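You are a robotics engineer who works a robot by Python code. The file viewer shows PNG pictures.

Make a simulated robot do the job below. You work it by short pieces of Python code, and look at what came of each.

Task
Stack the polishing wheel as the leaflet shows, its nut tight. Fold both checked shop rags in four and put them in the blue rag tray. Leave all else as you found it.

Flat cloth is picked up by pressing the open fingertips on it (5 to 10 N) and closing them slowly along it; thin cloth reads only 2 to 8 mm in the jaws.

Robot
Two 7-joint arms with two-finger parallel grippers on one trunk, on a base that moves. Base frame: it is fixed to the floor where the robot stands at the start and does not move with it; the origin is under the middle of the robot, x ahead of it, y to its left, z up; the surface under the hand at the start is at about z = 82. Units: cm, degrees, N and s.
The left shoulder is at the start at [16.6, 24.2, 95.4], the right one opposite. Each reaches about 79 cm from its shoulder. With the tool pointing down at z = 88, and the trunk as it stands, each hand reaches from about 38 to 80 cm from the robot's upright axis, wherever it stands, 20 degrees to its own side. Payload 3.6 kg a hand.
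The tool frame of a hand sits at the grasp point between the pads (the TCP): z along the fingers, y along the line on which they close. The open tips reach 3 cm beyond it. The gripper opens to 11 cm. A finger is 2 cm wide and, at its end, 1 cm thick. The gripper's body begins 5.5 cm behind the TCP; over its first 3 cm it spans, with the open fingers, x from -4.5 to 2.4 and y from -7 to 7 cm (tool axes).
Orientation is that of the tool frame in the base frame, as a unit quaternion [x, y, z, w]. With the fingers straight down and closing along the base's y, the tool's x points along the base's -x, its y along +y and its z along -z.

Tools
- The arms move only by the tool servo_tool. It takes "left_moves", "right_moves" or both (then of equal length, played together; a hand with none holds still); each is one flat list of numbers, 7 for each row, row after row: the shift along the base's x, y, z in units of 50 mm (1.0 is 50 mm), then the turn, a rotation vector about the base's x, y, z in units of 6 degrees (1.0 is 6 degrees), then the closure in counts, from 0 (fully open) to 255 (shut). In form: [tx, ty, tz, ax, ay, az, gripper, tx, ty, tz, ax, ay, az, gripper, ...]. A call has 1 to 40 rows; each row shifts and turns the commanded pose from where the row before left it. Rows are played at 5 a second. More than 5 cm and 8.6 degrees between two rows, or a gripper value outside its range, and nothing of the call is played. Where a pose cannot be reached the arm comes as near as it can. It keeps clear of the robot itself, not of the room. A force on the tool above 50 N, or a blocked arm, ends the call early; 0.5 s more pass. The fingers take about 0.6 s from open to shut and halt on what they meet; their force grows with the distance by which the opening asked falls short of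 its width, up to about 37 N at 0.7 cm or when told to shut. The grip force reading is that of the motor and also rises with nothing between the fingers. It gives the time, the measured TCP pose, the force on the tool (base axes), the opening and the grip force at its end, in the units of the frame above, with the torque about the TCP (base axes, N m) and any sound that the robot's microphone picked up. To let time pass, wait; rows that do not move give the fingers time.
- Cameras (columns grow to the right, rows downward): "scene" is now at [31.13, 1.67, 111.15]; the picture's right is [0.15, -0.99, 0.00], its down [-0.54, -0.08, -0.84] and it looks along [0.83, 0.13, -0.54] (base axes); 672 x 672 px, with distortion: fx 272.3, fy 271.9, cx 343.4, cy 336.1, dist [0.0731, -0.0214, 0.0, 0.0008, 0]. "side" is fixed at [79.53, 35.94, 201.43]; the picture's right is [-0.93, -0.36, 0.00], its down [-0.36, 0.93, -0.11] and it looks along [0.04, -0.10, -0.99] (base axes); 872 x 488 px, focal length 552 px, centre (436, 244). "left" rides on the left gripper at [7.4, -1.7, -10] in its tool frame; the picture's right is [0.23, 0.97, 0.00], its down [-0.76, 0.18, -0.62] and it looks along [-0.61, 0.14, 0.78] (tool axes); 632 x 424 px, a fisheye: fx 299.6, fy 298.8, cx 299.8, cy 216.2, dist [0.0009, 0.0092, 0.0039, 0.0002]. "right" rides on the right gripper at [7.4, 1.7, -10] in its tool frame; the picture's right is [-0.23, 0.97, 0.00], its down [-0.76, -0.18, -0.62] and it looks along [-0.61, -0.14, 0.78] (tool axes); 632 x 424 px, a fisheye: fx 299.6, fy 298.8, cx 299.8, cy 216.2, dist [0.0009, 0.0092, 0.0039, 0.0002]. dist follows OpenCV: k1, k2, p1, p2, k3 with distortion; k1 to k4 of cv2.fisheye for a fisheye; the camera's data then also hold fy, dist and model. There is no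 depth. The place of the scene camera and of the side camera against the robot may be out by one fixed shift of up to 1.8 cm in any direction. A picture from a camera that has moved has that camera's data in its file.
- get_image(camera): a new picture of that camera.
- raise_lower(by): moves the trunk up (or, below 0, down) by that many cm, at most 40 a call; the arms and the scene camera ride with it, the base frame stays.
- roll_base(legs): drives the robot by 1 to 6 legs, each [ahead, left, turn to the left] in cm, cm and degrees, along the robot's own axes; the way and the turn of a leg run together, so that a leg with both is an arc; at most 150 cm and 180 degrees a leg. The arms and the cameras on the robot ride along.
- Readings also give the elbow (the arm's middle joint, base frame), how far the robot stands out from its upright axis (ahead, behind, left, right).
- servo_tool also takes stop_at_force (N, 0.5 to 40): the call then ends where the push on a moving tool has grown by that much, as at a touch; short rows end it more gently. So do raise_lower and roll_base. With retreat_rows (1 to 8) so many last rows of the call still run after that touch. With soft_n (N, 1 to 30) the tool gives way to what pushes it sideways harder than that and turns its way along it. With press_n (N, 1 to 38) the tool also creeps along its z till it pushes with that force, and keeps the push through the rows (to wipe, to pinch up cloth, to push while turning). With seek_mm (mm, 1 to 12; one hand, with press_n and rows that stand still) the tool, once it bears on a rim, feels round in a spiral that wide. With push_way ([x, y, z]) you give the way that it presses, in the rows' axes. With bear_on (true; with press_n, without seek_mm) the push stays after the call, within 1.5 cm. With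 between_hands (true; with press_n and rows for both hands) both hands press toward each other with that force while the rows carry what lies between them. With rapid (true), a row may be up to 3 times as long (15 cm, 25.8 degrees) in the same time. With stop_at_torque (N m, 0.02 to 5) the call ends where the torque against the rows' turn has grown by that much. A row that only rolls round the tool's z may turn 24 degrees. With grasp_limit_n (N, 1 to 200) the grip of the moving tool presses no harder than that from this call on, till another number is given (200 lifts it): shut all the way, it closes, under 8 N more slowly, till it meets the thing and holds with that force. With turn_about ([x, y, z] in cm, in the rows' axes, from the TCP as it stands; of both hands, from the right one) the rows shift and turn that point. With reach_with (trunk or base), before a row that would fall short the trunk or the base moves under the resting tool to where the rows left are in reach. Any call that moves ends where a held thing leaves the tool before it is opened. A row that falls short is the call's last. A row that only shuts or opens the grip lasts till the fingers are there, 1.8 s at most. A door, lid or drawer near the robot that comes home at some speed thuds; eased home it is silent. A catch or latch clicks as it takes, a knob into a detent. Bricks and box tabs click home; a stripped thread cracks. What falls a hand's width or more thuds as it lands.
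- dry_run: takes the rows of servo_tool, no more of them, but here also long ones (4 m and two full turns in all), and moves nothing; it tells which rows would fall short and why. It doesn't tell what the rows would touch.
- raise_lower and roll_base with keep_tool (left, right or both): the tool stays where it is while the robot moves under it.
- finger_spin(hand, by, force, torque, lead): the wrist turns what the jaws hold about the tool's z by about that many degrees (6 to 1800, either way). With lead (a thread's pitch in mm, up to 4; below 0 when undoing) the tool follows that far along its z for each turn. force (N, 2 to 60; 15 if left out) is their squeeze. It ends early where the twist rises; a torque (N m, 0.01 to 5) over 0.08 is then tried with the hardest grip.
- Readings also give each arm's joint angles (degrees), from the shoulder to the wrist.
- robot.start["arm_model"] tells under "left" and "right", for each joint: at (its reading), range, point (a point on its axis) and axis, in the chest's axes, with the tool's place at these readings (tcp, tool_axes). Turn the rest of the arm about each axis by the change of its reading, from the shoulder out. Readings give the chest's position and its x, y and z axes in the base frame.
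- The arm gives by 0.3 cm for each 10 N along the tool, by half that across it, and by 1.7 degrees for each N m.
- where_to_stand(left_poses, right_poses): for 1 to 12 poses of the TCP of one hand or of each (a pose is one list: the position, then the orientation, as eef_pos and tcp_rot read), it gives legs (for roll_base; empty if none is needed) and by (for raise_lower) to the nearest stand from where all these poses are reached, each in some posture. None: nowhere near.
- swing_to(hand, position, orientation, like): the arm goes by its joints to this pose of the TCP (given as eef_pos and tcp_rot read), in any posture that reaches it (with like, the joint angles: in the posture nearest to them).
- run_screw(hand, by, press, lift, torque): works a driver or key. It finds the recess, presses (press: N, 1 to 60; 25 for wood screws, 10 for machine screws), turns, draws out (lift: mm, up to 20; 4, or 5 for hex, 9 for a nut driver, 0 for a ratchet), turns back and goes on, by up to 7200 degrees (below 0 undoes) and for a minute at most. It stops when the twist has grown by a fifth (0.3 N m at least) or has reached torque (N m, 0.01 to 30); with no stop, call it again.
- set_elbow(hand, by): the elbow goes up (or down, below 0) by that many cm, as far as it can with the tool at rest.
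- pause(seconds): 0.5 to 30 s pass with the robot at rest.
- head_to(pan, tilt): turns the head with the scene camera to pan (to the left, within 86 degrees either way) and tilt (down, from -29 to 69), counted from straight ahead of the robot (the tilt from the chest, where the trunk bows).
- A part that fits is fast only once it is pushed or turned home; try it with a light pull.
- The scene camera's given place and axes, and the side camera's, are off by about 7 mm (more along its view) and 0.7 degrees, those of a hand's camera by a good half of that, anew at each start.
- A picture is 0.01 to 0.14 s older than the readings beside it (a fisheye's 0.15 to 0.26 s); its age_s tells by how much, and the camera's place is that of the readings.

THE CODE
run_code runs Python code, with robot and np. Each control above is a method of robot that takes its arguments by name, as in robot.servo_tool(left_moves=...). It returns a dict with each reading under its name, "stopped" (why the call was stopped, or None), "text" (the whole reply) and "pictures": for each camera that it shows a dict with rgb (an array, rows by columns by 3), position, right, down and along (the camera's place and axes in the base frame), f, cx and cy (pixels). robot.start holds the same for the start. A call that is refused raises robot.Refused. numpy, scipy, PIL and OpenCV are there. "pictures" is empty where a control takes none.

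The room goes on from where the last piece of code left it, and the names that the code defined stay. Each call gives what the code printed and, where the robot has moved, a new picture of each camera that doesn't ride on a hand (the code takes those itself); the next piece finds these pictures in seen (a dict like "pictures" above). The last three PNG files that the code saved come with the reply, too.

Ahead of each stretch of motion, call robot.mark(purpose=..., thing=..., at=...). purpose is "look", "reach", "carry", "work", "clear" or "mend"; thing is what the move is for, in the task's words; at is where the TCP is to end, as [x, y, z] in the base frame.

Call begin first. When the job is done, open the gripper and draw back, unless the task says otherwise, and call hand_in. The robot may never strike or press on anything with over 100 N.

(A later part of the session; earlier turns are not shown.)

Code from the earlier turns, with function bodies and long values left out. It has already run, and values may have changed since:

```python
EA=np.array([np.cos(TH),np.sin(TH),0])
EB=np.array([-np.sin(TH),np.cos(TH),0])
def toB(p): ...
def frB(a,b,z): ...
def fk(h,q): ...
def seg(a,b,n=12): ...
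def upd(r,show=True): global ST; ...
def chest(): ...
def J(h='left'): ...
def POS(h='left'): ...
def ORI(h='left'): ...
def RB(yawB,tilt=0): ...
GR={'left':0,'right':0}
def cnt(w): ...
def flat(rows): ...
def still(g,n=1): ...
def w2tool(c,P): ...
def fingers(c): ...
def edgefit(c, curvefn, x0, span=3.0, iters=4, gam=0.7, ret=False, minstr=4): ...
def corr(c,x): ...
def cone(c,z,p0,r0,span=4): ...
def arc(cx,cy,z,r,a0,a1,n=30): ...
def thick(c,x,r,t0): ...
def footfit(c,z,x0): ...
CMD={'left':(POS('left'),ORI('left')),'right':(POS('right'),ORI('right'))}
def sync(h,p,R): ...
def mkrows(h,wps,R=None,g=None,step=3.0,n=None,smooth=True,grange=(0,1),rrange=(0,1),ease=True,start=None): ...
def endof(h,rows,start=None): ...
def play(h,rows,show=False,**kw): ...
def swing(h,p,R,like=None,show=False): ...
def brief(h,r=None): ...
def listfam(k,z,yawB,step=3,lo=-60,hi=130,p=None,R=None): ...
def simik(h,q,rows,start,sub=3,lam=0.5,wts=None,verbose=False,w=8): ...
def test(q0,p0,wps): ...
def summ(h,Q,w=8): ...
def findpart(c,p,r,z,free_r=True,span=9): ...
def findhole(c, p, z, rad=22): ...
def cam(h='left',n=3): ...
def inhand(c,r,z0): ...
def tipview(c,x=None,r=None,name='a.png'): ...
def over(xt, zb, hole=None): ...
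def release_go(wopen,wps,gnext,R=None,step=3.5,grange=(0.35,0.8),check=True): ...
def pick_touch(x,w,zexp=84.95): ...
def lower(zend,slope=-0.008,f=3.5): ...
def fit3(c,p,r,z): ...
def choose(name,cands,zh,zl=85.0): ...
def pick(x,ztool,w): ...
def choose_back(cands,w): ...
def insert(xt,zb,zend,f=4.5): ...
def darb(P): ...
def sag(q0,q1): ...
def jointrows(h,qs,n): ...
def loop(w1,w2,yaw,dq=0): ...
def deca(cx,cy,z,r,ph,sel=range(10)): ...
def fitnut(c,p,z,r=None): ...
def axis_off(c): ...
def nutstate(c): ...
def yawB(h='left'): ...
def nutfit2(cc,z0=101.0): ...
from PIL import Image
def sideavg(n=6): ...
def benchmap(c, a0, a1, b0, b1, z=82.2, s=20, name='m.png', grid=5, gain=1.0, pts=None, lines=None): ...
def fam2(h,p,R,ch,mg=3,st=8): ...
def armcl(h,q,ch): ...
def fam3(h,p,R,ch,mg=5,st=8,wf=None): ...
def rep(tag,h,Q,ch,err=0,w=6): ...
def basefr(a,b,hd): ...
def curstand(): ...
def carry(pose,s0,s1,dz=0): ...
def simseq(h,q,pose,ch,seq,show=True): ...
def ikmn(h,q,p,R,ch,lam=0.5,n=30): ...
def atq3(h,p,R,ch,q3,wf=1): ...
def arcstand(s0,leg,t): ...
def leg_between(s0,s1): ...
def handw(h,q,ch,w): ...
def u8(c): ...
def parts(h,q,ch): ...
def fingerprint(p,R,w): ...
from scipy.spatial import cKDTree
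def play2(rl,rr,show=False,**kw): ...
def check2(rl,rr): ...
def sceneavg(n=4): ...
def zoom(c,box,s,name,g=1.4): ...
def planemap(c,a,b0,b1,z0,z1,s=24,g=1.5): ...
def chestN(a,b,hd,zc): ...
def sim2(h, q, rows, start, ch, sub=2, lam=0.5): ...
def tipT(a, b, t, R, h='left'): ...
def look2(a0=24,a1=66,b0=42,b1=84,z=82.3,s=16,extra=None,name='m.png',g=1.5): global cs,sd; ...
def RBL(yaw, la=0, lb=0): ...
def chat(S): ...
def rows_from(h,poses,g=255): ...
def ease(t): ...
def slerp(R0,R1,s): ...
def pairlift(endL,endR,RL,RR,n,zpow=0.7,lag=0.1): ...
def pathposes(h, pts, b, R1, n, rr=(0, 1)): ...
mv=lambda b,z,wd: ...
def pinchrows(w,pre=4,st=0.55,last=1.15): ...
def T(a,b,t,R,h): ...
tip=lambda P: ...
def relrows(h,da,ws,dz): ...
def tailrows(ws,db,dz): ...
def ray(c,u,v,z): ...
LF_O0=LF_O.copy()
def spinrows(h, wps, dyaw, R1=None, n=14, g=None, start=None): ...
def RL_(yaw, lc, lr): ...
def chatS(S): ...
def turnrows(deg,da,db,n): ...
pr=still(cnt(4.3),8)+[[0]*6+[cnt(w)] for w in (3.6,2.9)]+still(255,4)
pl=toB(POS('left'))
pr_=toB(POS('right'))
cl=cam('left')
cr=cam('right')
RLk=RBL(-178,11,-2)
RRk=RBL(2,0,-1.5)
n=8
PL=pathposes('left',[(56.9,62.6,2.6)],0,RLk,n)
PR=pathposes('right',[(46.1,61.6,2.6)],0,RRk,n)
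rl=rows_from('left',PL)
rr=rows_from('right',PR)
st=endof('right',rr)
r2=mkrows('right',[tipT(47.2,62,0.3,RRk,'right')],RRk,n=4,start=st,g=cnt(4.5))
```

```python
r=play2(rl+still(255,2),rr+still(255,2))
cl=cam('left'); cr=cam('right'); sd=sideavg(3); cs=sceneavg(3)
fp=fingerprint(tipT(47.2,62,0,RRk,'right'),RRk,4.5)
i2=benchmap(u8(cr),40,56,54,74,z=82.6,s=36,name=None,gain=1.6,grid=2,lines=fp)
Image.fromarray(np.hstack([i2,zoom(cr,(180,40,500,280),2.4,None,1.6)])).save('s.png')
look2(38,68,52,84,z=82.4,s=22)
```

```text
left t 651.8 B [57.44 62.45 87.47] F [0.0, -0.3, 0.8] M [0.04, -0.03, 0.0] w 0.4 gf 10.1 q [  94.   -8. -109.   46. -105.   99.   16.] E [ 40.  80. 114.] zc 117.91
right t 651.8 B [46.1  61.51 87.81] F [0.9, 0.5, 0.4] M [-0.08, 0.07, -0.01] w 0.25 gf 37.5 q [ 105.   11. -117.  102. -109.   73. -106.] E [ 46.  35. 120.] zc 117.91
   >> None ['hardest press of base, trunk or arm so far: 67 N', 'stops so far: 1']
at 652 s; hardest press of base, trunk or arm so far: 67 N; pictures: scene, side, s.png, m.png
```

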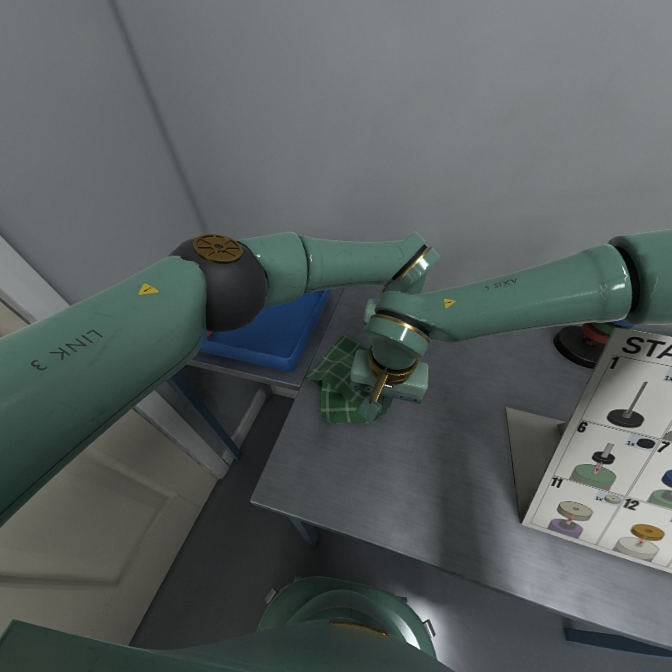

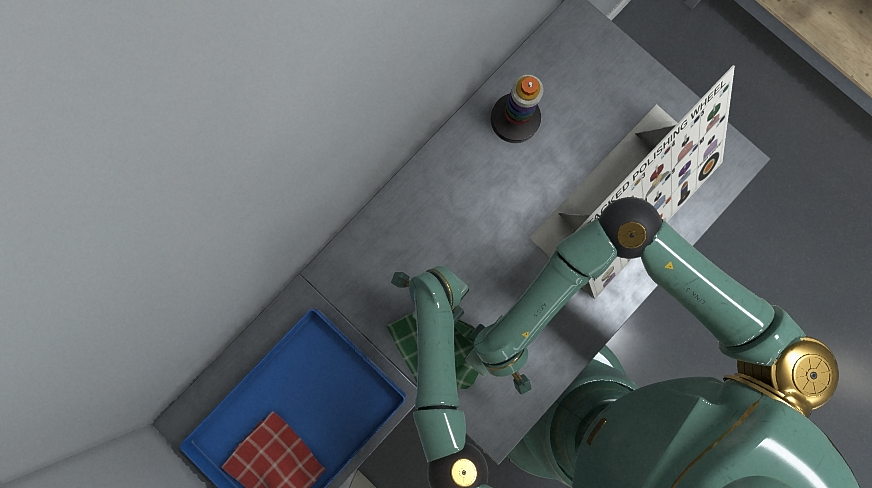

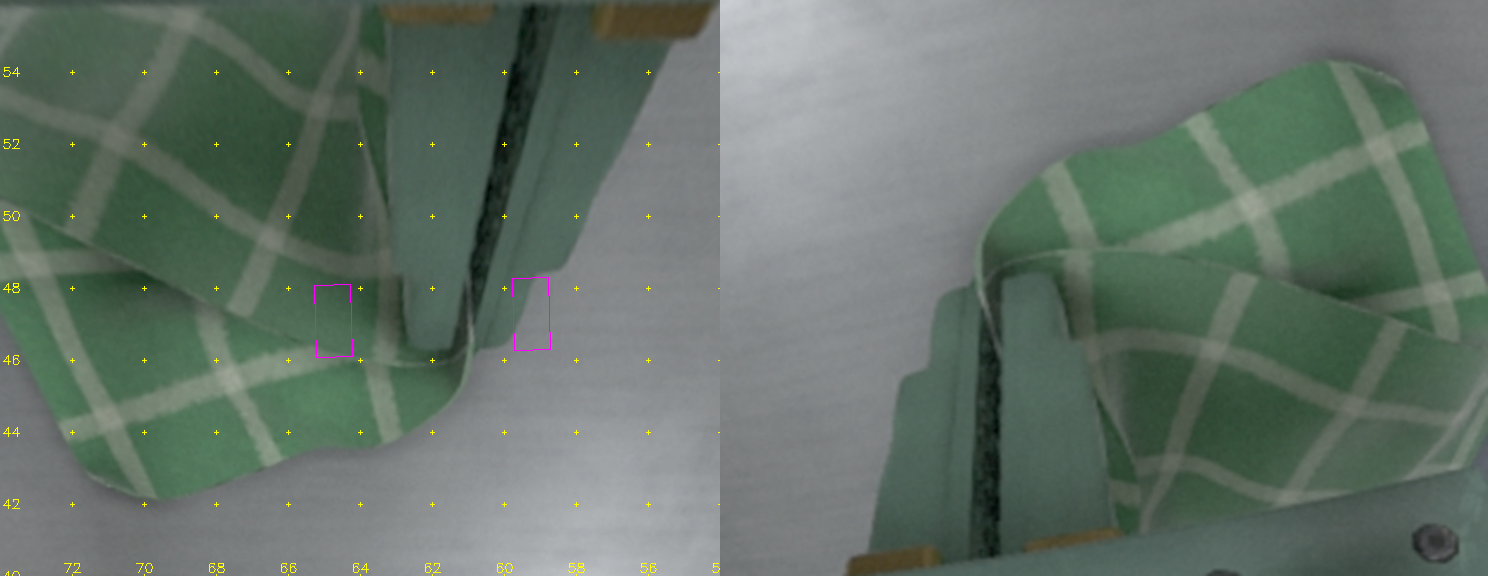

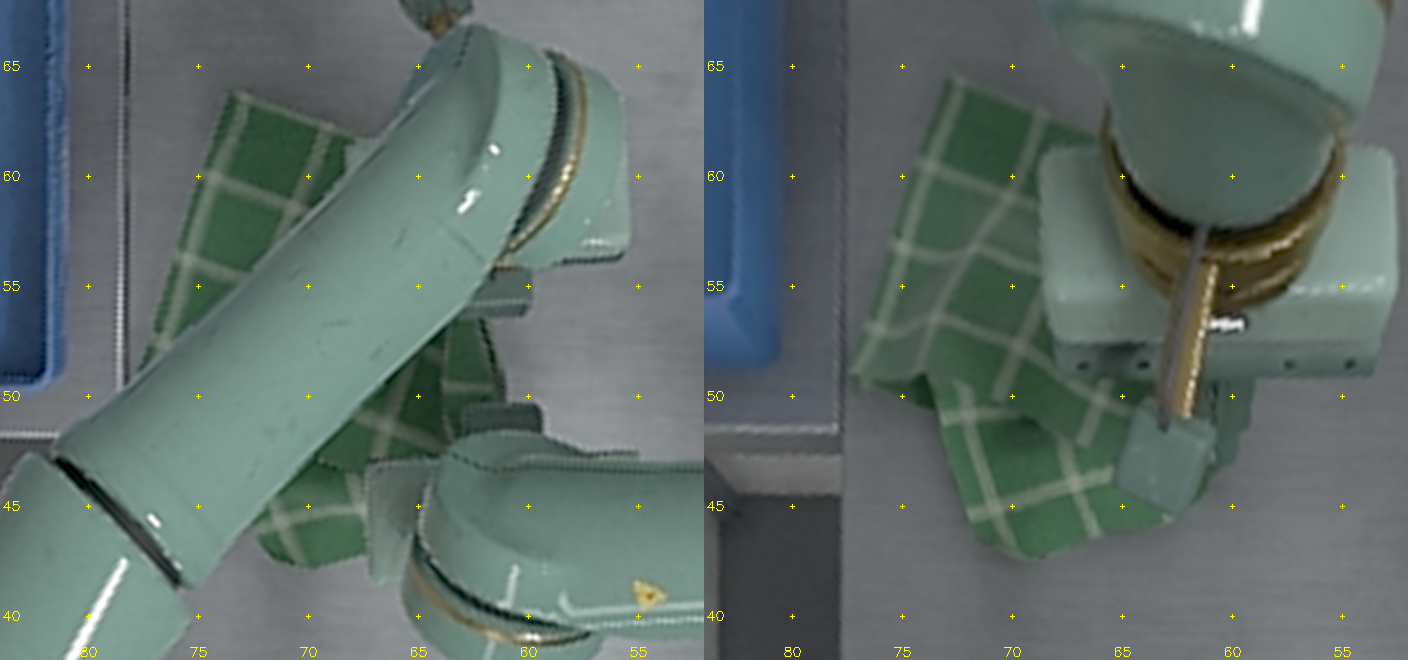

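```python
CMD['right']=(POS('right'),ORI('right')); CMD['left']=(POS('left'),ORI('left'))
PR=pathposes('right',[(47.4,66.0,4.2)],0,RRk,6)
rr=rows_from('right',PR); check2([],rr)
print([round(float(np.linalg.norm(tip(CMD['left'])-tip(b))),2) for b in PR])
r=play('right',rr+still(255,2))
cr=cam('right'); cl=cam('left')
i2=benchmap(u8(cr),40,56,54,74,z=82.6,s=36,name=None,gain=1.6,grid=2)
Image.fromarray(np.hstack([i2,zoom(cr,(140,40,460,280),2.4,None,1.6)])).save('s.png')
look2(38,68,52,84,z=82.4,s=22)
```

```text
chk        l q [  94.   -8. -109.   46. -105.   99.   16.] E [ 40.  80. 114.] mg 15(j2) arm 19.5 hand 19.8 wall 15.3 arb 33.4 err 0.00
chk        r q [ 105.    4. -114.   92. -105.   76. -111.] E [ 46.  39. 120.] mg 27(j2) arm 4.8 hand 16.0 wall 33.3 arb 39.4 err 0.00
n 6 hand-hand min 2.3 end 2.3 elbow/leaflet min [12.1 12.1  9.2  9.3]
[10.64, 10.42, 10.26, 10.18, 10.2, 10.25]
right t 653.0 B [46.37 61.6  88.25] F [0.4, 0.7, 0.2] M [-0.09, 0.05, -0.01] w 0.25 gf 37.4 q [  90.   16.  -98.  102. -130.   95. -116.] E [ 45.  32. 112.] zc 117.89
   >> stopped in row 1 (right hand): the arm was blocked (forearm on something outside); the commanded pose is now the measured one ['the right forearm leant on something, up to 19 N', 'hardest press of base, trunk or arm so far: 67 N', 'stops so far: 2', 'stopped in row 1 (right hand): the arm was blocked (forearm on something outside); the commanded pose is now the measured one']
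at 653 s; hardest press of base, trunk or arm so far: 67 N; pictures: scene, side, s.png, m.png
```

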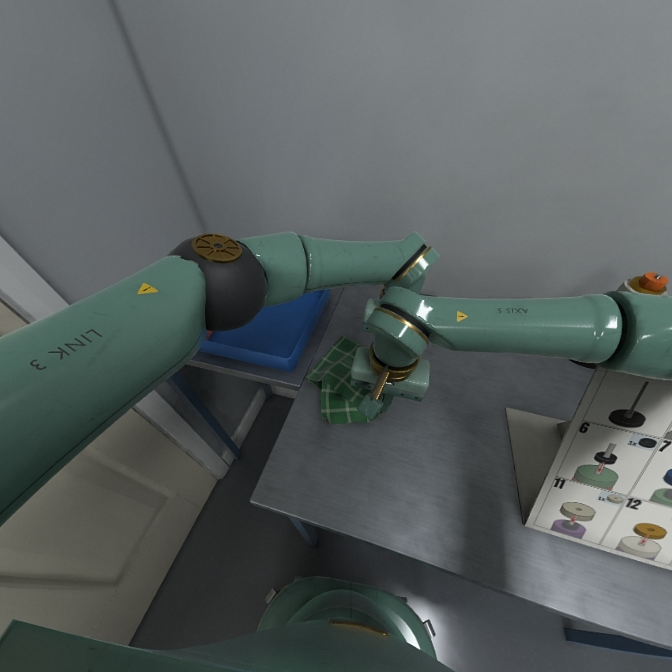

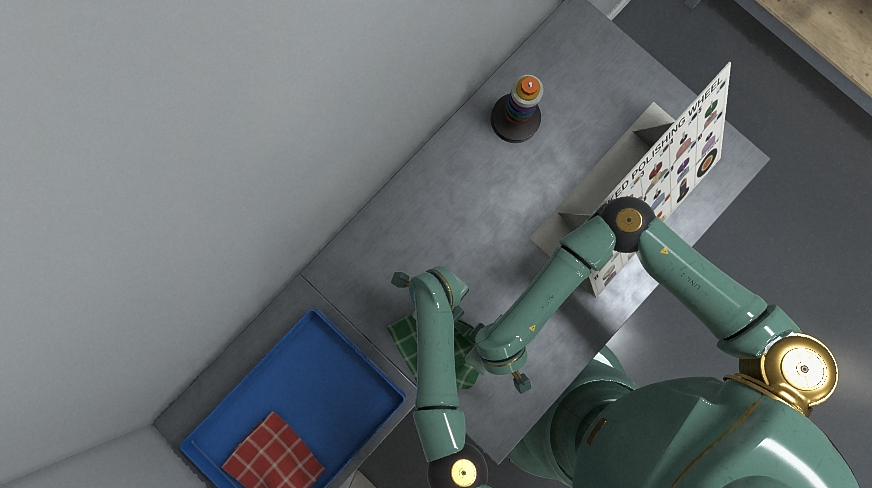

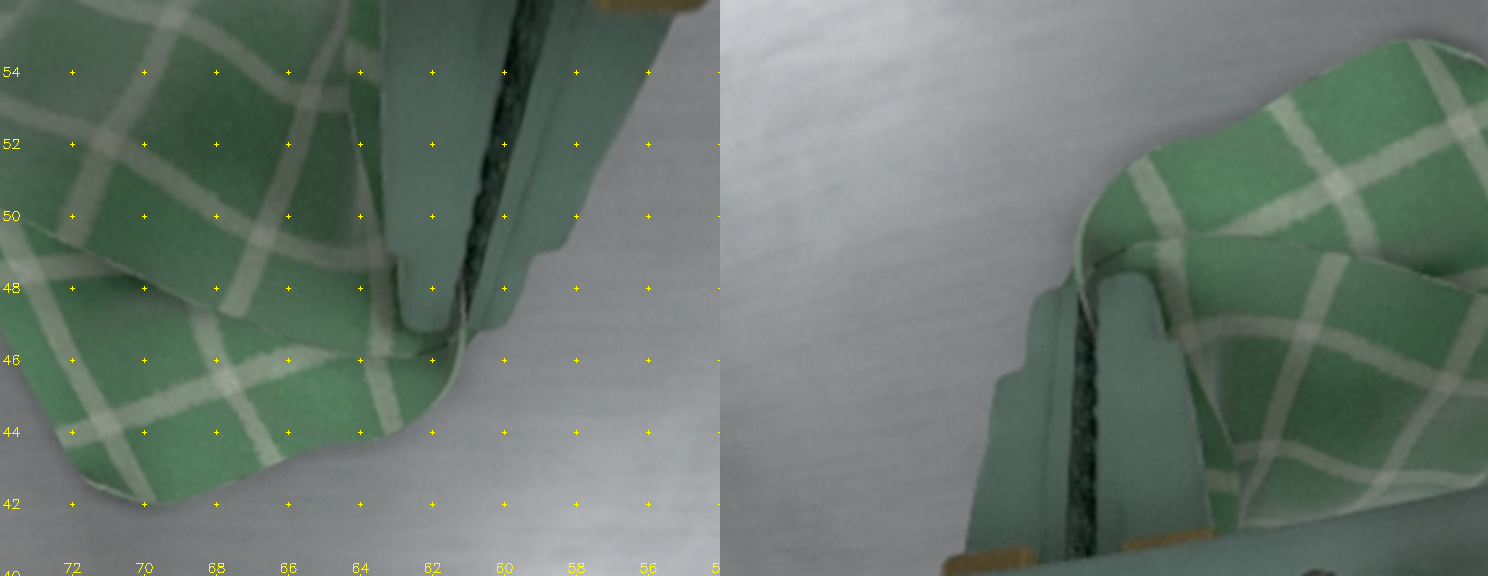

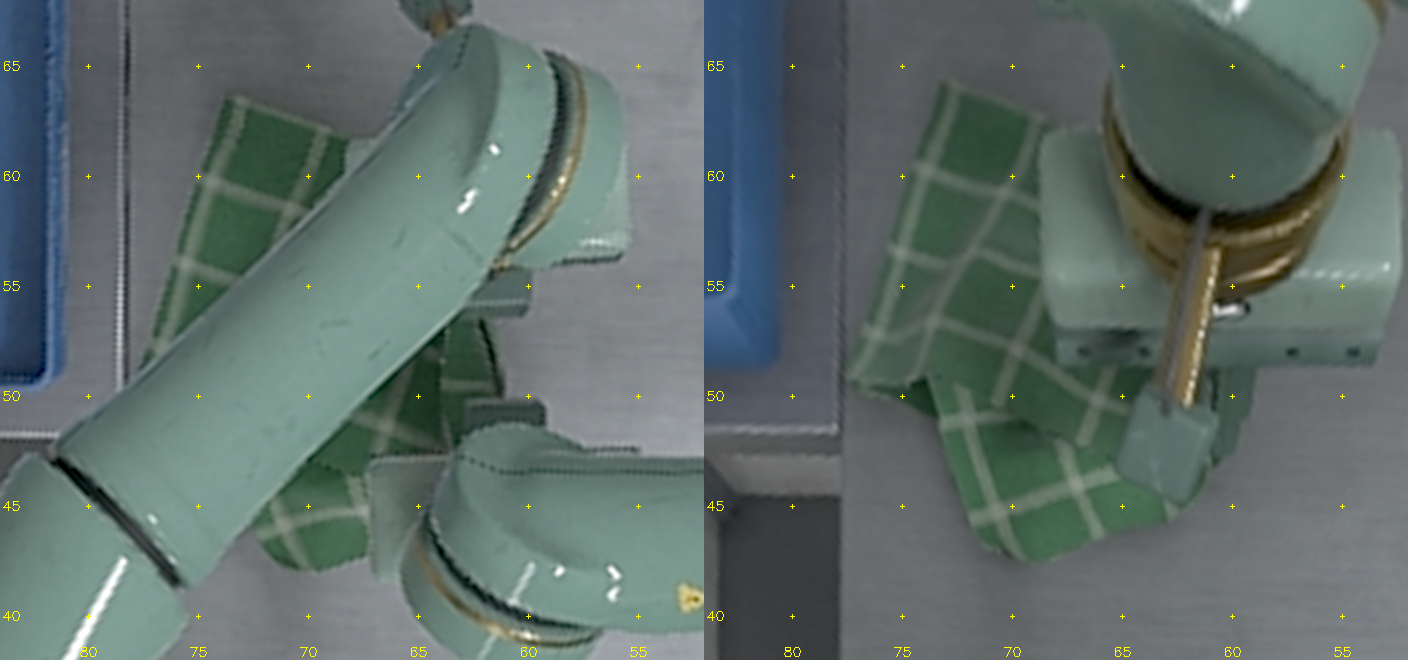

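```python
print(parts('right',J('right'),chest()))
robot.mark(purpose='mend',thing='right forearm off the leaflet',at=[float(x) for x in POS('right')])
r=upd(robot.set_elbow(hand='right',by=9),False); brief('right',r); brief('left')
CMD['right']=(POS('right'),ORI('right')); CMD['left']=(POS('left'),ORI('left'))
print(parts('right',J('right'),chest()))
```

```text
[6.1 6.1 3.7 4. ]
right t 654.2 B [46.33 61.68 88.23] F [0.5, 0.4, 0.1] M [-0.06, 0.07, 0.0] w 0.25 gf 37.3 q [ 107.   10. -118.  102. -107.   71. -106.] E [ 46.  35. 121.] zc 117.92
   >> None ['the right forearm leant on something, up to 6 N', 'hardest press of base, trunk or arm so far: 67 N', 'stops so far: 2']
left t 654.2 B [57.45 62.46 87.5 ] F [0.1, -0.5, 0.9] M [0.05, -0.01, 0.0] w 0.4 gf 9.5 q [  94.   -8. -109.   46. -105.   99.   16.] E [ 40.  80. 114.] zc 117.92
[13.  13.   9.7  9.7]
at 654 s; hardest press of base, trunk or arm so far: 67 N; pictures: scene, side
```

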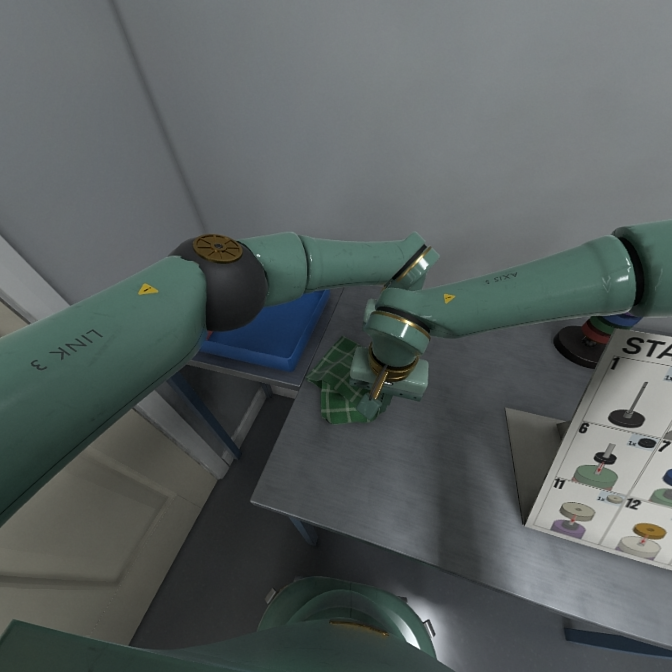

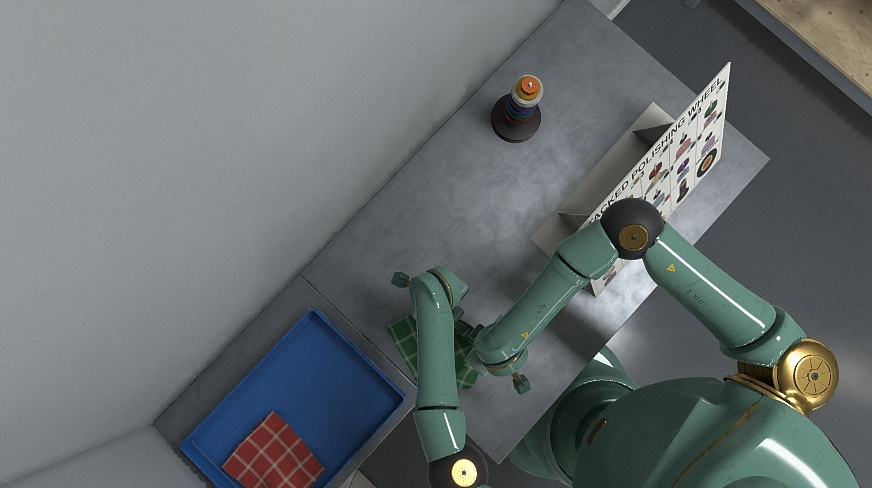

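```python
PR=pathposes('right',[(47.4,66.0,4.2)],0,RRk,6); rr=rows_from('right',PR)
d=robot.dry_run(right_moves=flat(rr)); print(d['text'] if isinstance(d,dict) else d)
def armgap(ql,qr,ch):
    A=fk('left',ql)[2]@ch[1].T+ch[0]; B=fk('right',qr)[2]@ch[1].T+ch[0]
    tl=fk('left',ql)[0]@ch[1].T+ch[0]; tr=fk('right',qr)[0]@ch[1].T+ch[0]
    SA=np.vstack([seg(A[3],A[5],30),seg(A[5],A[5]+0.55*(tl-A[5]),12)]); SB=np.vstack([seg(B[3],B[5],30),seg(B[5],B[5]+0.55*(tr-B[5]),12)])
    return cKDTree(SA).query(SB)[0].min()
ch=chest()
print('now',armgap(J('left'),J('right'),ch))
Q=sim2('right',J('right'),rr,CMD['right'],ch)[0]; print([round(armgap(J('left'),q,ch),1) for q in Q])
for tag,ql,qr in (('mishap1 plan',[94,15,-106,63,-111,86,16],[97,-16,-116,61,-101,80,-122]),('mishap1 actual',[94.3,13.2,-106.3,61.7,-110.7,86.2,16.3],[88.8,-11.1,-97.7,63,-126.2,96.2,-126.8]),('ok pinch',[92,14,-106,71,-115,86,30],[101,-8,-118,80,-103,74,-112]),('ok smooth',[94,17,-108,80,-113,87,31],[105,-9,-120,89,-105,70,-96]),('ok lift',[108,16,-105,67,-107,98,13],[105,-10,-96,68,-116,104,-129])):
    print(tag,round(armgap(np.array(ql,float),np.array(qr,float),ch),1))
```

```text
right hand would fall short: row 4, 5, 6 (row 4: the arm would meet the other arm; short by 0.3 cm and 0.0 degrees; the last pose is in reach with the trunk moved by -5.0 cm; with reach_with the robot looks for a place from which the rows are in reach)
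now 10.169211897594662
[np.float64(9.7), np.float64(9.0), np.float64(8.1), np.float64(7.3), np.float64(6.6), np.float64(6.1)]
mishap1 plan 8.5
mishap1 actual 7.1
ok pinch 9.3
ok smooth 11.2
ok lift 7.6
at 654 s; hardest press of base, trunk or arm so far: 67 N; pictures: scene, side
```

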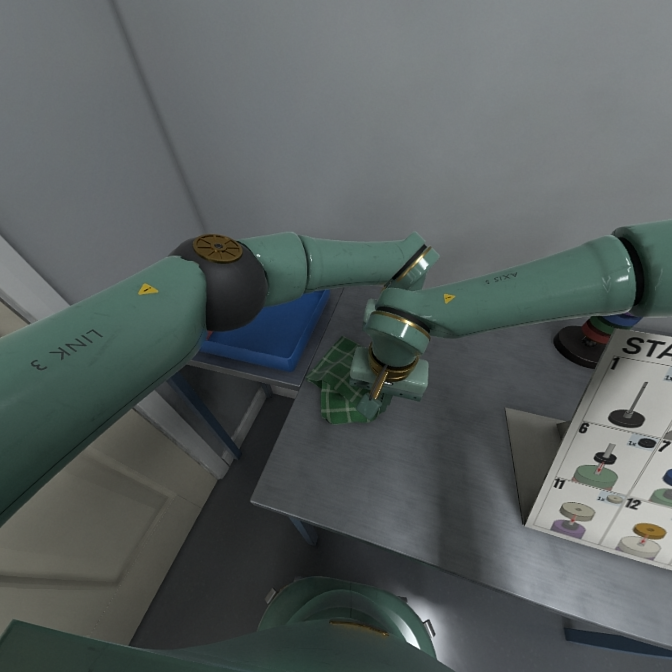

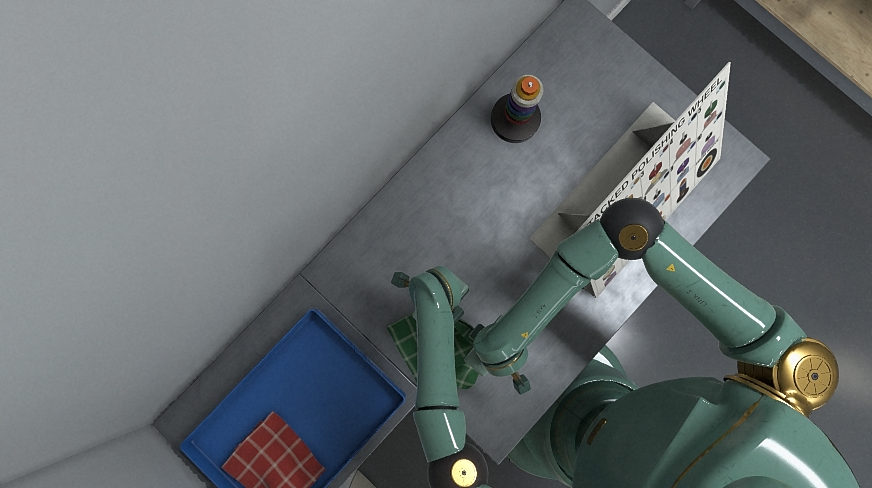

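```python
def check3(rl,rr,dry=True):
    check2(rl,rr)
    n=max(len(rl),len(rr)); ch=chest()
    a=rl+still(rl[-1][6] if rl else GR['left'],n-len(rl)); b=rr+still(rr[-1][6] if rr else GR['right'],n-len(rr))
    QL=sim2('left',J('left'),a,CMD['left'],ch)[0]; QR=sim2('right',J('right'),b,CMD['right'],ch)[0]
    gaps=[armgap(x,y,ch) for x,y in zip(QL,QR)]
    print('armgap min %.1f end %.1f | R j2 min %.0f L j2 min %.0f'%(min(gaps),gaps[-1],QR[:,1].min(),QL[:,1].min()))
    if dry and n<=40:
        kw={}
        if rl: kw['left_moves']=flat(a)
        if rr: kw['right_moves']=flat(b)
        print('dry:',robot.dry_run(**kw)['text'])
    return min(gaps)
RRm=RBL(2,-2,-11)
PR=pathposes('right',[(47.0,65.8,4.0)],0,RRm,6); rr=rows_from('right',PR)
check3([],rr)
print([round(float(np.linalg.norm(tip(CMD['left'])-tip(b))),2) for b in PR])
```

```text
chk        l q [  94.   -8. -109.   46. -105.   99.   16.] E [ 40.  80. 114.] mg 15(j2) arm 19.5 hand 19.7 wall 15.3 arb 33.4 err 0.00
chk        r q [ 105.   11. -115.  101. -110.   65. -102.] E [ 46.  35. 120.] mg 29(j3) arm 4.8 hand 15.7 wall 34.0 arb 39.1 err 0.00
n 6 hand-hand min 2.9 end 2.9 elbow/leaflet min [12.1 12.1  9.2  9.3]
armgap min 9.7 end 9.7 | R j2 min 11 L j2 min -8
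dry: every row is in reach
[10.5, 10.4, 10.35, 10.37, 10.45, 10.53]
at 654 s; hardest press of base, trunk or arm so far: 67 N; pictures: scene, side
```

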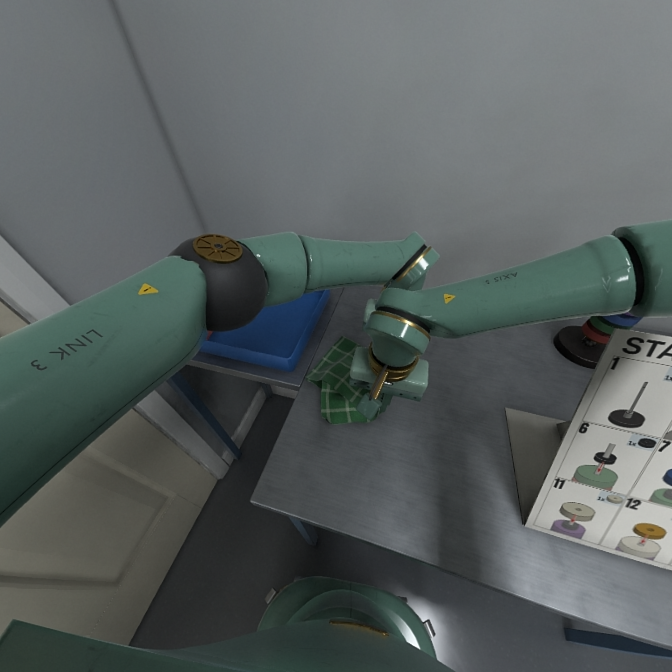

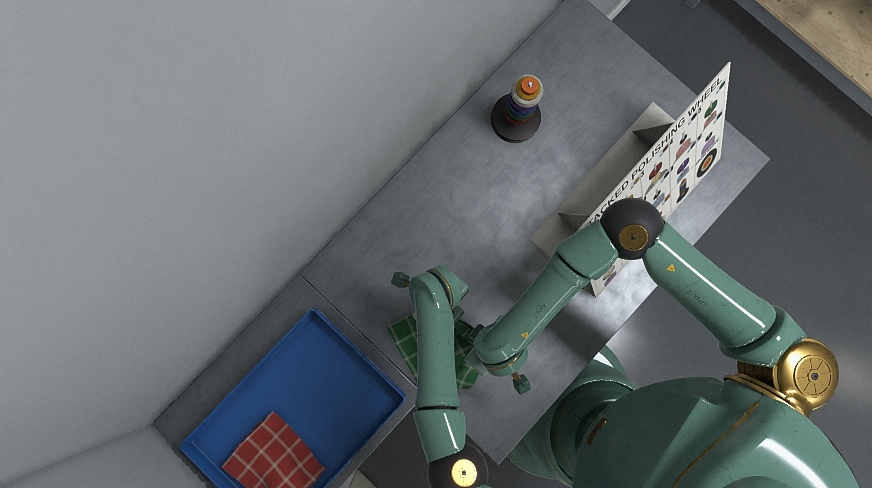

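```python
robot.mark(purpose='mend',thing='green checked shop rag: uncover the lower crease',at=[float(x) for x in PR[-1][0]])
r=play('right',rr+still(255,2))
cr=cam('right'); cl=cam('left')
i2=benchmap(u8(cr),40,56,54,74,z=82.6,s=36,name=None,gain=1.6,grid=2)
Image.fromarray(np.hstack([i2,zoom(cr,(140,40,460,280),2.4,None,1.6)])).save('s.png')
look2(38,68,52,84,z=82.4,s=22)
```

```text
right t 656.2 B [46.93 65.2  89.22] F [0.6, 0.1, 0.1] M [-0.1, 0.07, -0.01] w 0.25 gf 37.0 q [ 105.   11. -115.  102. -110.   65. -102.] E [ 46.  35. 120.] zc 117.92
   >> None ['hardest press of base, trunk or arm so far: 67 N', 'stops so far: 2']
at 656 s; hardest press of base, trunk or arm so far: 67 N; pictures: scene, side, s.png, m.png
```

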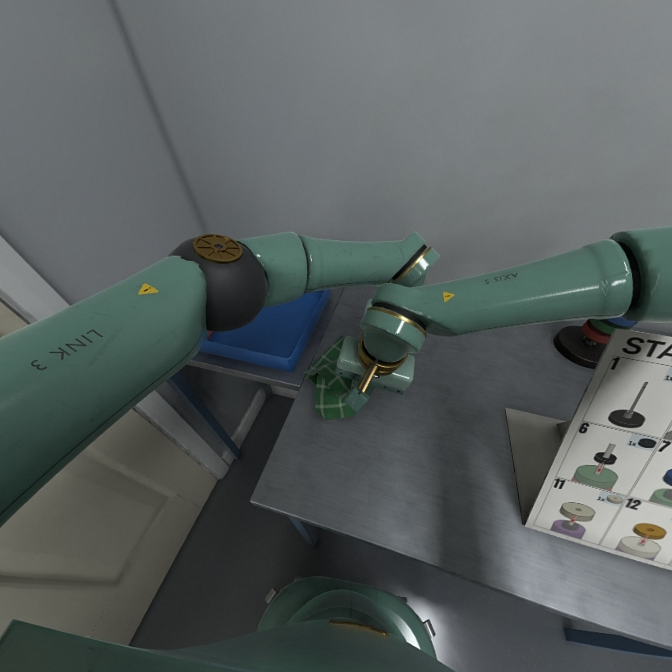

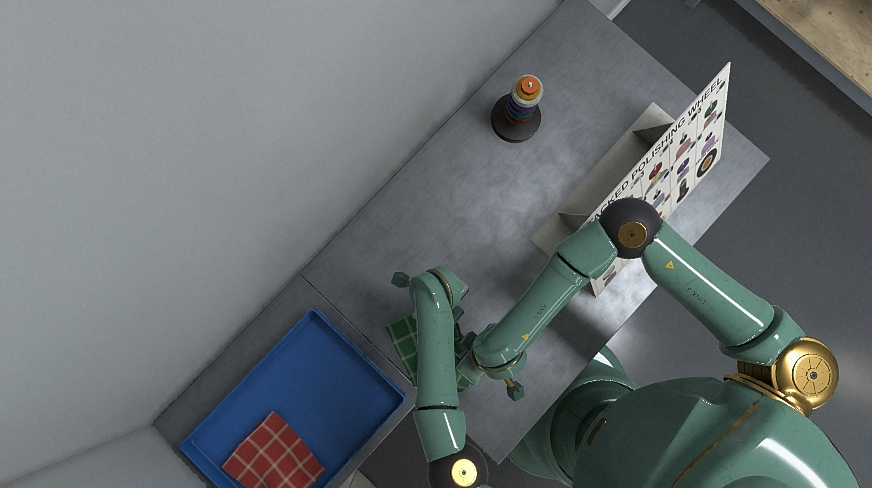

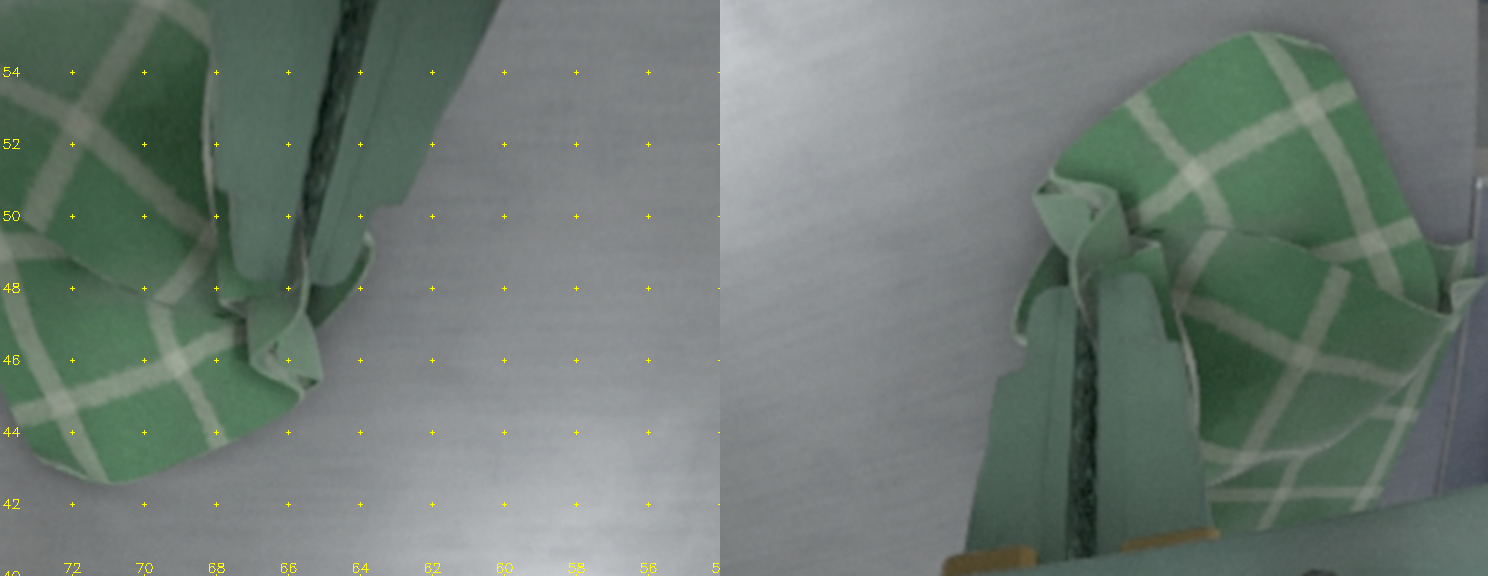

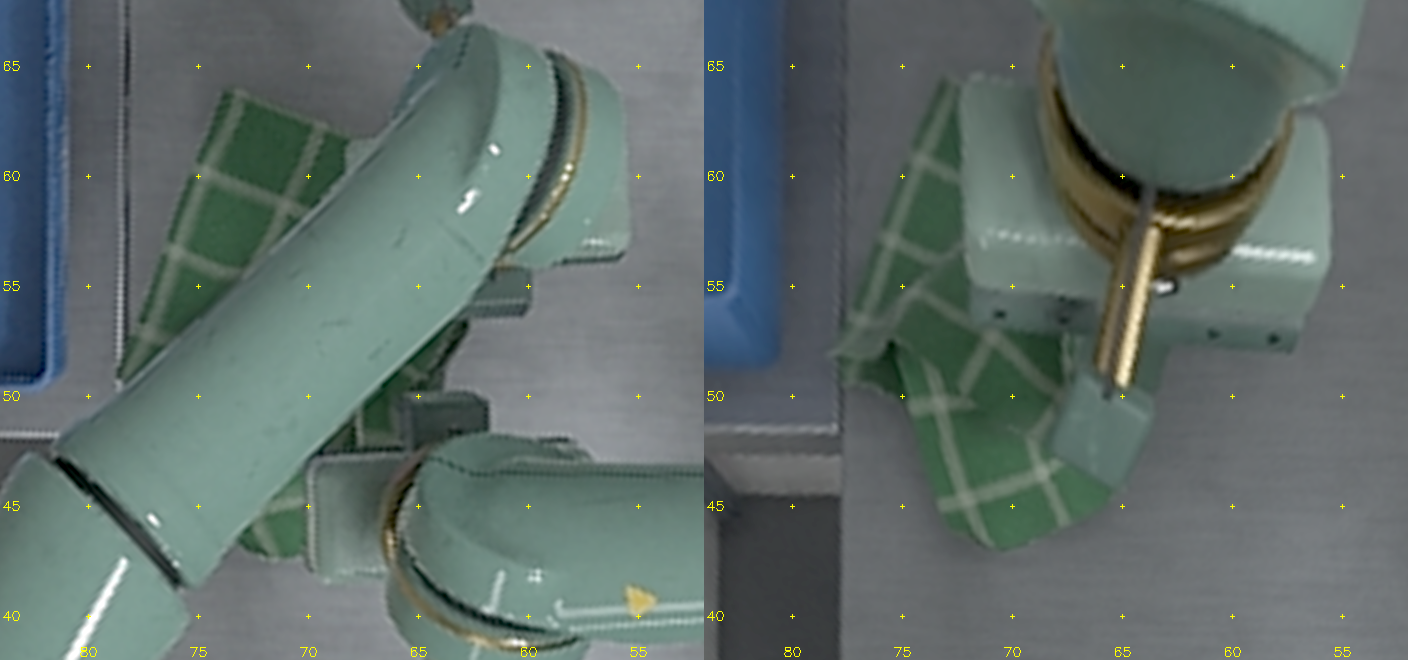

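```python
cr=cam('right',6); cl=cam('left',4)
Image.fromarray(zoom(cr,(240,80,370,200),7,None,1.8)).save('s.png')
Image.fromarray(zoom(cl,(130,20,470,330),2.8,None,1.6)).save('r.png')
Image.fromarray(zoom(sd,(380,290,500,410),7,None,1.6)).save('m.png')
```

```text
at 656 s; hardest press of base, trunk or arm so far: 67 N; pictures: s.png, r.png, m.png
```

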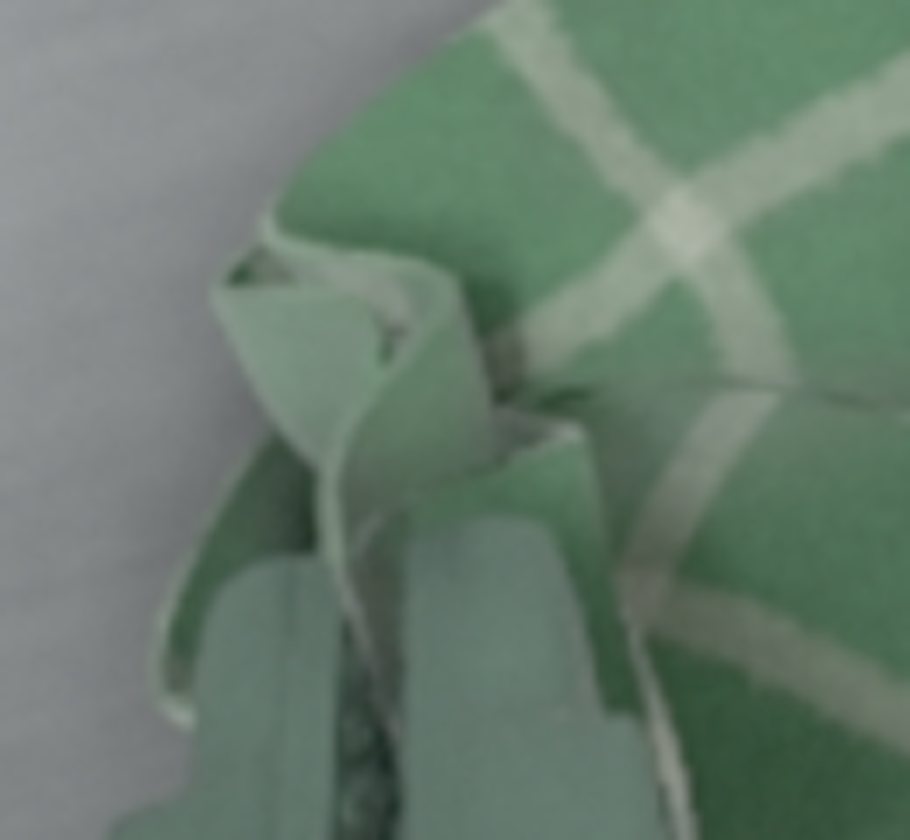

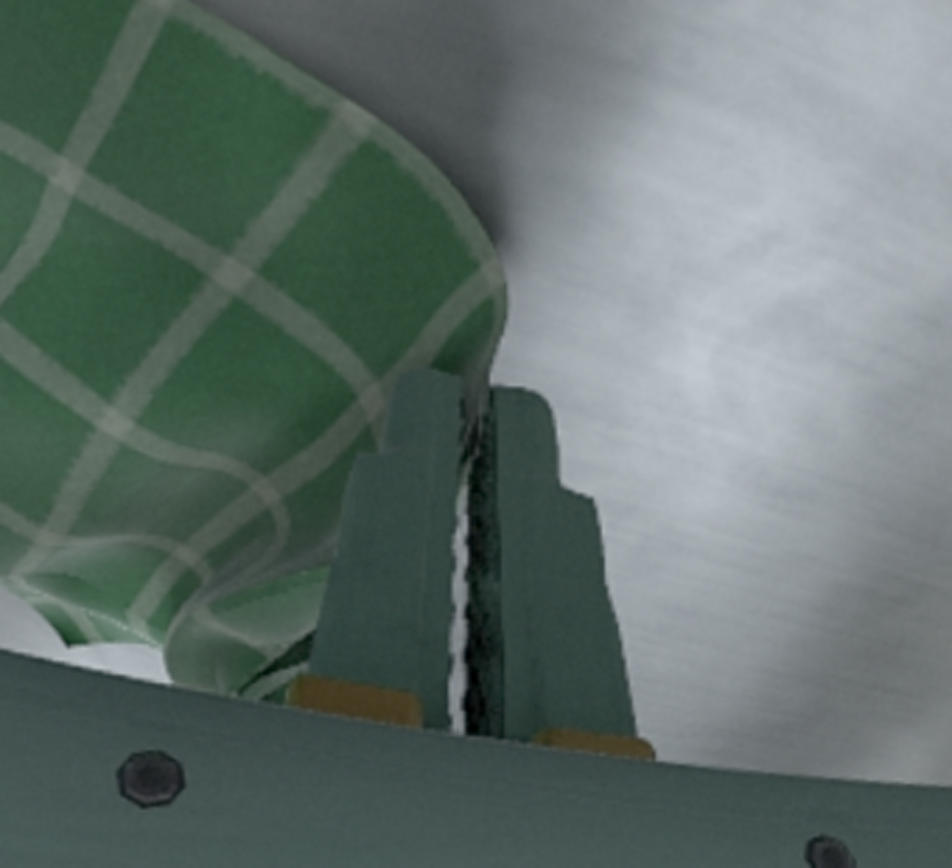

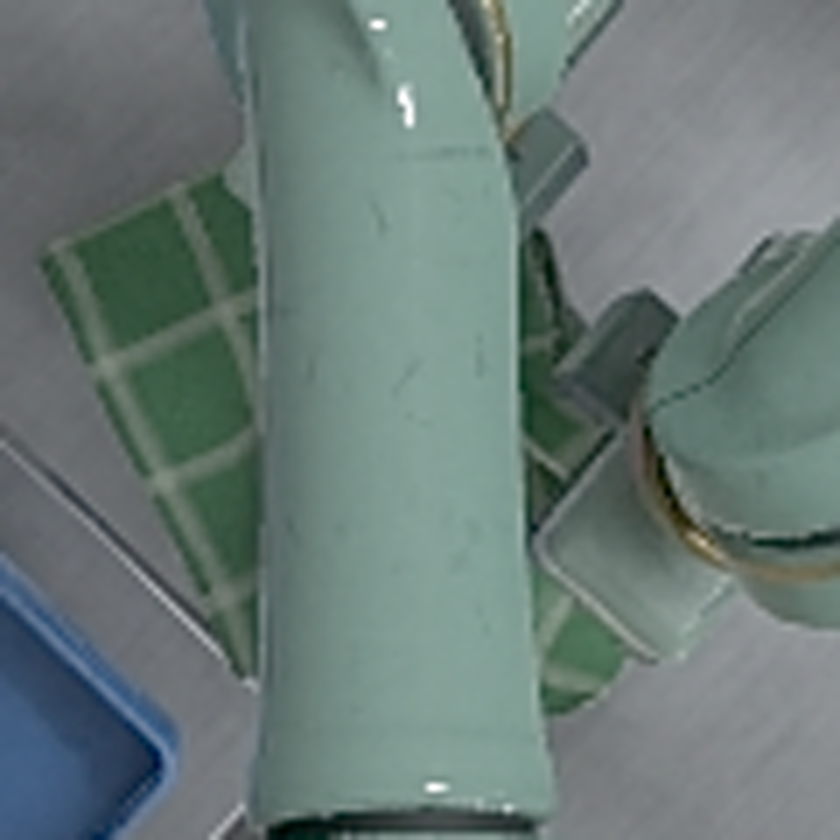

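```python
CMD['right']=(POS('right'),ORI('right')); CMD['left']=(POS('left'),ORI('left'))
LF_O=LF_O0+(-0.2*np.array(EA)+1.0*np.array(EB))
# clearance map of the right arm at table height from several stands
for S,dz in(((4.3,57.8,7),0),((-1.4,58,7),0),((-1.4,55,7),0),((-1.4,58,7),6)):
    c=chatS(S); ch=(c[0]+np.array([0,0,dz]),c[1]); print('stand',S,dz)
    for a in (36,40,44,48,52,56):
        row=[]
        for b in (46,50,54,58,62,66,70):
            q=atq3('right',frB(a,b,85.4),RB(-90),ch,-119)
            row.append('   --   ' if q is None else '%4.1f/%3.0f'%(min(parts('right',q,ch)+np.array([-1.5,-1.5,0,0])),q[1]))
        print('  a',a,' '.join(row))
```

```text
stand (4.3, 57.8, 7) 0
  a 36  8.6/ 41  7.4/ 31  6.9/ 22  7.7/ 13  9.1/  5 10.6/ -2 12.8/ -9
  a 40  7.2/ 41  6.7/ 32  6.2/ 24  6.9/ 15  9.0/  8 10.1/  0 11.9/ -7
  a 44  4.6/ 40  4.8/ 32  5.1/ 24  6.3/ 16  8.4/  9  9.7/  1 11.2/ -6
  a 48  2.1/ 39  2.9/ 31  4.0/ 24  5.9/ 16  8.0/  9  9.4/  1 10.7/ -6
  a 52  0.2/ 37  1.9/ 29  3.8/ 22  5.8/ 15  7.7/  8  9.0/  1 10.4/ -7
  a 56  2.6/ 33  3.2/ 27  4.4/ 20  6.0/ 13  7.6/  6  8.6/ -1 10.6/ -9
stand (-1.4, 58, 7) 0
  a 36 11.1/ 41 10.9/ 33 10.6/ 24 10.8/ 16 12.3/  8 13.2/  1 14.8/ -6
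  a 40  8.4/ 40  8.9/ 32  9.2/ 24  9.7/ 17 11.3/  9 12.9/  2 14.3/ -5
  a 44  5.8/ 38  6.8/ 31  7.7/ 23  8.7/ 16 10.5/  9 12.6/  2 14.0/ -6
  a 48  3.3/ 36  4.8/ 29  6.2/ 22  7.8/ 15  9.8/  8 12.3/  0 14.0/ -7
  a 52  1.2/ 32  3.1/ 26  5.1/ 19  7.1/ 12  9.4/  5 12.3/ -2 14.7/-11
  a 56  1.2/ 28  2.5/ 22  4.6/ 15  6.8/  9  9.6/  1 13.1/ -7 18.2/-20
stand (-1.4, 55, 7) 0
  a 36 10.8/ 35 10.6/ 26 10.5/ 18 10.9/ 10 12.6/  3 13.6/ -4 15.3/-12
  a 40  8.2/ 34  8.6/ 26  9.1/ 19  9.8/ 11 11.6/  4 13.2/ -4 14.7/-11
  a 44  5.6/ 33  6.6/ 25  7.5/ 18  8.7/ 11 10.6/  3 12.9/ -4 14.4/-12
  a 48  3.1/ 30  4.6/ 24  6.0/ 16  7.7/  9  9.8/  2 12.5/ -5 14.6/-14
  a 52  1.0/ 27  2.9/ 21  4.9/ 14  7.0/  7  9.5/ -0 12.6/ -8 16.0/-18
  a 56  1.3/ 23  2.4/ 17  4.5/ 10  6.7/  3  9.8/ -5 14.2/-16    --   
stand (-1.4, 58, 7) 6
  a 36 11.3/ 40 11.2/ 32 11.0/ 24 11.0/ 16 12.5/  8 13.5/  1 15.1/ -6
  a 40  8.6/ 38  9.2/ 31  9.6/ 23 10.1/ 16 11.7/  8 13.6/  1 15.1/ -6
  a 44  6.0/ 36  7.1/ 29  8.1/ 22  9.3/ 15 11.0/  8 13.6/  0 15.3/ -7
  a 48  3.6/ 33  5.2/ 27  6.7/ 20  8.5/ 13 10.6/  6 13.4/ -1 15.8/ -9
  a 52  1.6/ 30  3.7/ 23  5.9/ 17  8.1/ 10 10.6/  3 13.7/ -5 17.3/-14
  a 56  1.7/ 25  3.5/ 19  5.8/ 13  8.2/  6 11.2/ -2 15.5/-12    --
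at 656 s; hardest press of base, trunk or arm so far: 67 N; pictures: none, as the robot has not moved
```

```python
PR=pathposes('right',[(46.2,61.8,2.2)],0,RBL(2,-2,-1.5),5); rr=rows_from('right',PR)
rel=tailrows([2.0,3.6,4.4,4.4],[-0.3,-0.4,-0.3,0],[0,0.4,1.5,2.5])
rl=still(255,5)+[list(x) for x in rel]; rr=rr+[list(x) for x in rel]
for x in rl[5:]: x[0]=x[1]=0
gl,gr=GR['left'],GR['right']; GR['left']=GR['right']=cnt(4.4)
rr2=mkrows('right',[frB(44.5,58.5,98),frB(41,54.5,104)],RB(0),n=9,start=endof('right',rr))
rl2=mkrows('left',[frB(57,66,94.5),frB(55,72,96)],RB(-178),n=9,start=endof('left',rl))
GR['left'],GR['right']=gl,gr
check3(rl+rl2,rr+rr2)
```

```text
chk        l q [ 106.   20. -105.   87. -110.   93.   32.] E [ 38.  94. 121.] mg 15(j2) arm 19.4 hand 18.5 wall 15.3 arb 33.4 err 0.00
chk        r q [ 128.   26. -109.  124.  -95.   85. -107.] E [ 42.  27. 131.] mg 20(j4) arm 5.0 hand 10.7 wall 34.1 arb 38.2 err 0.00
n 18 hand-hand min 3.1 end 10.2 elbow/leaflet min [12.3 12.3  9.4  9.5]
armgap min 9.9 end 22.5 | R j2 min 10 L j2 min -8
dry: every row is in reach
at 656 s; hardest press of base, trunk or arm so far: 67 N; pictures: scene, side
```

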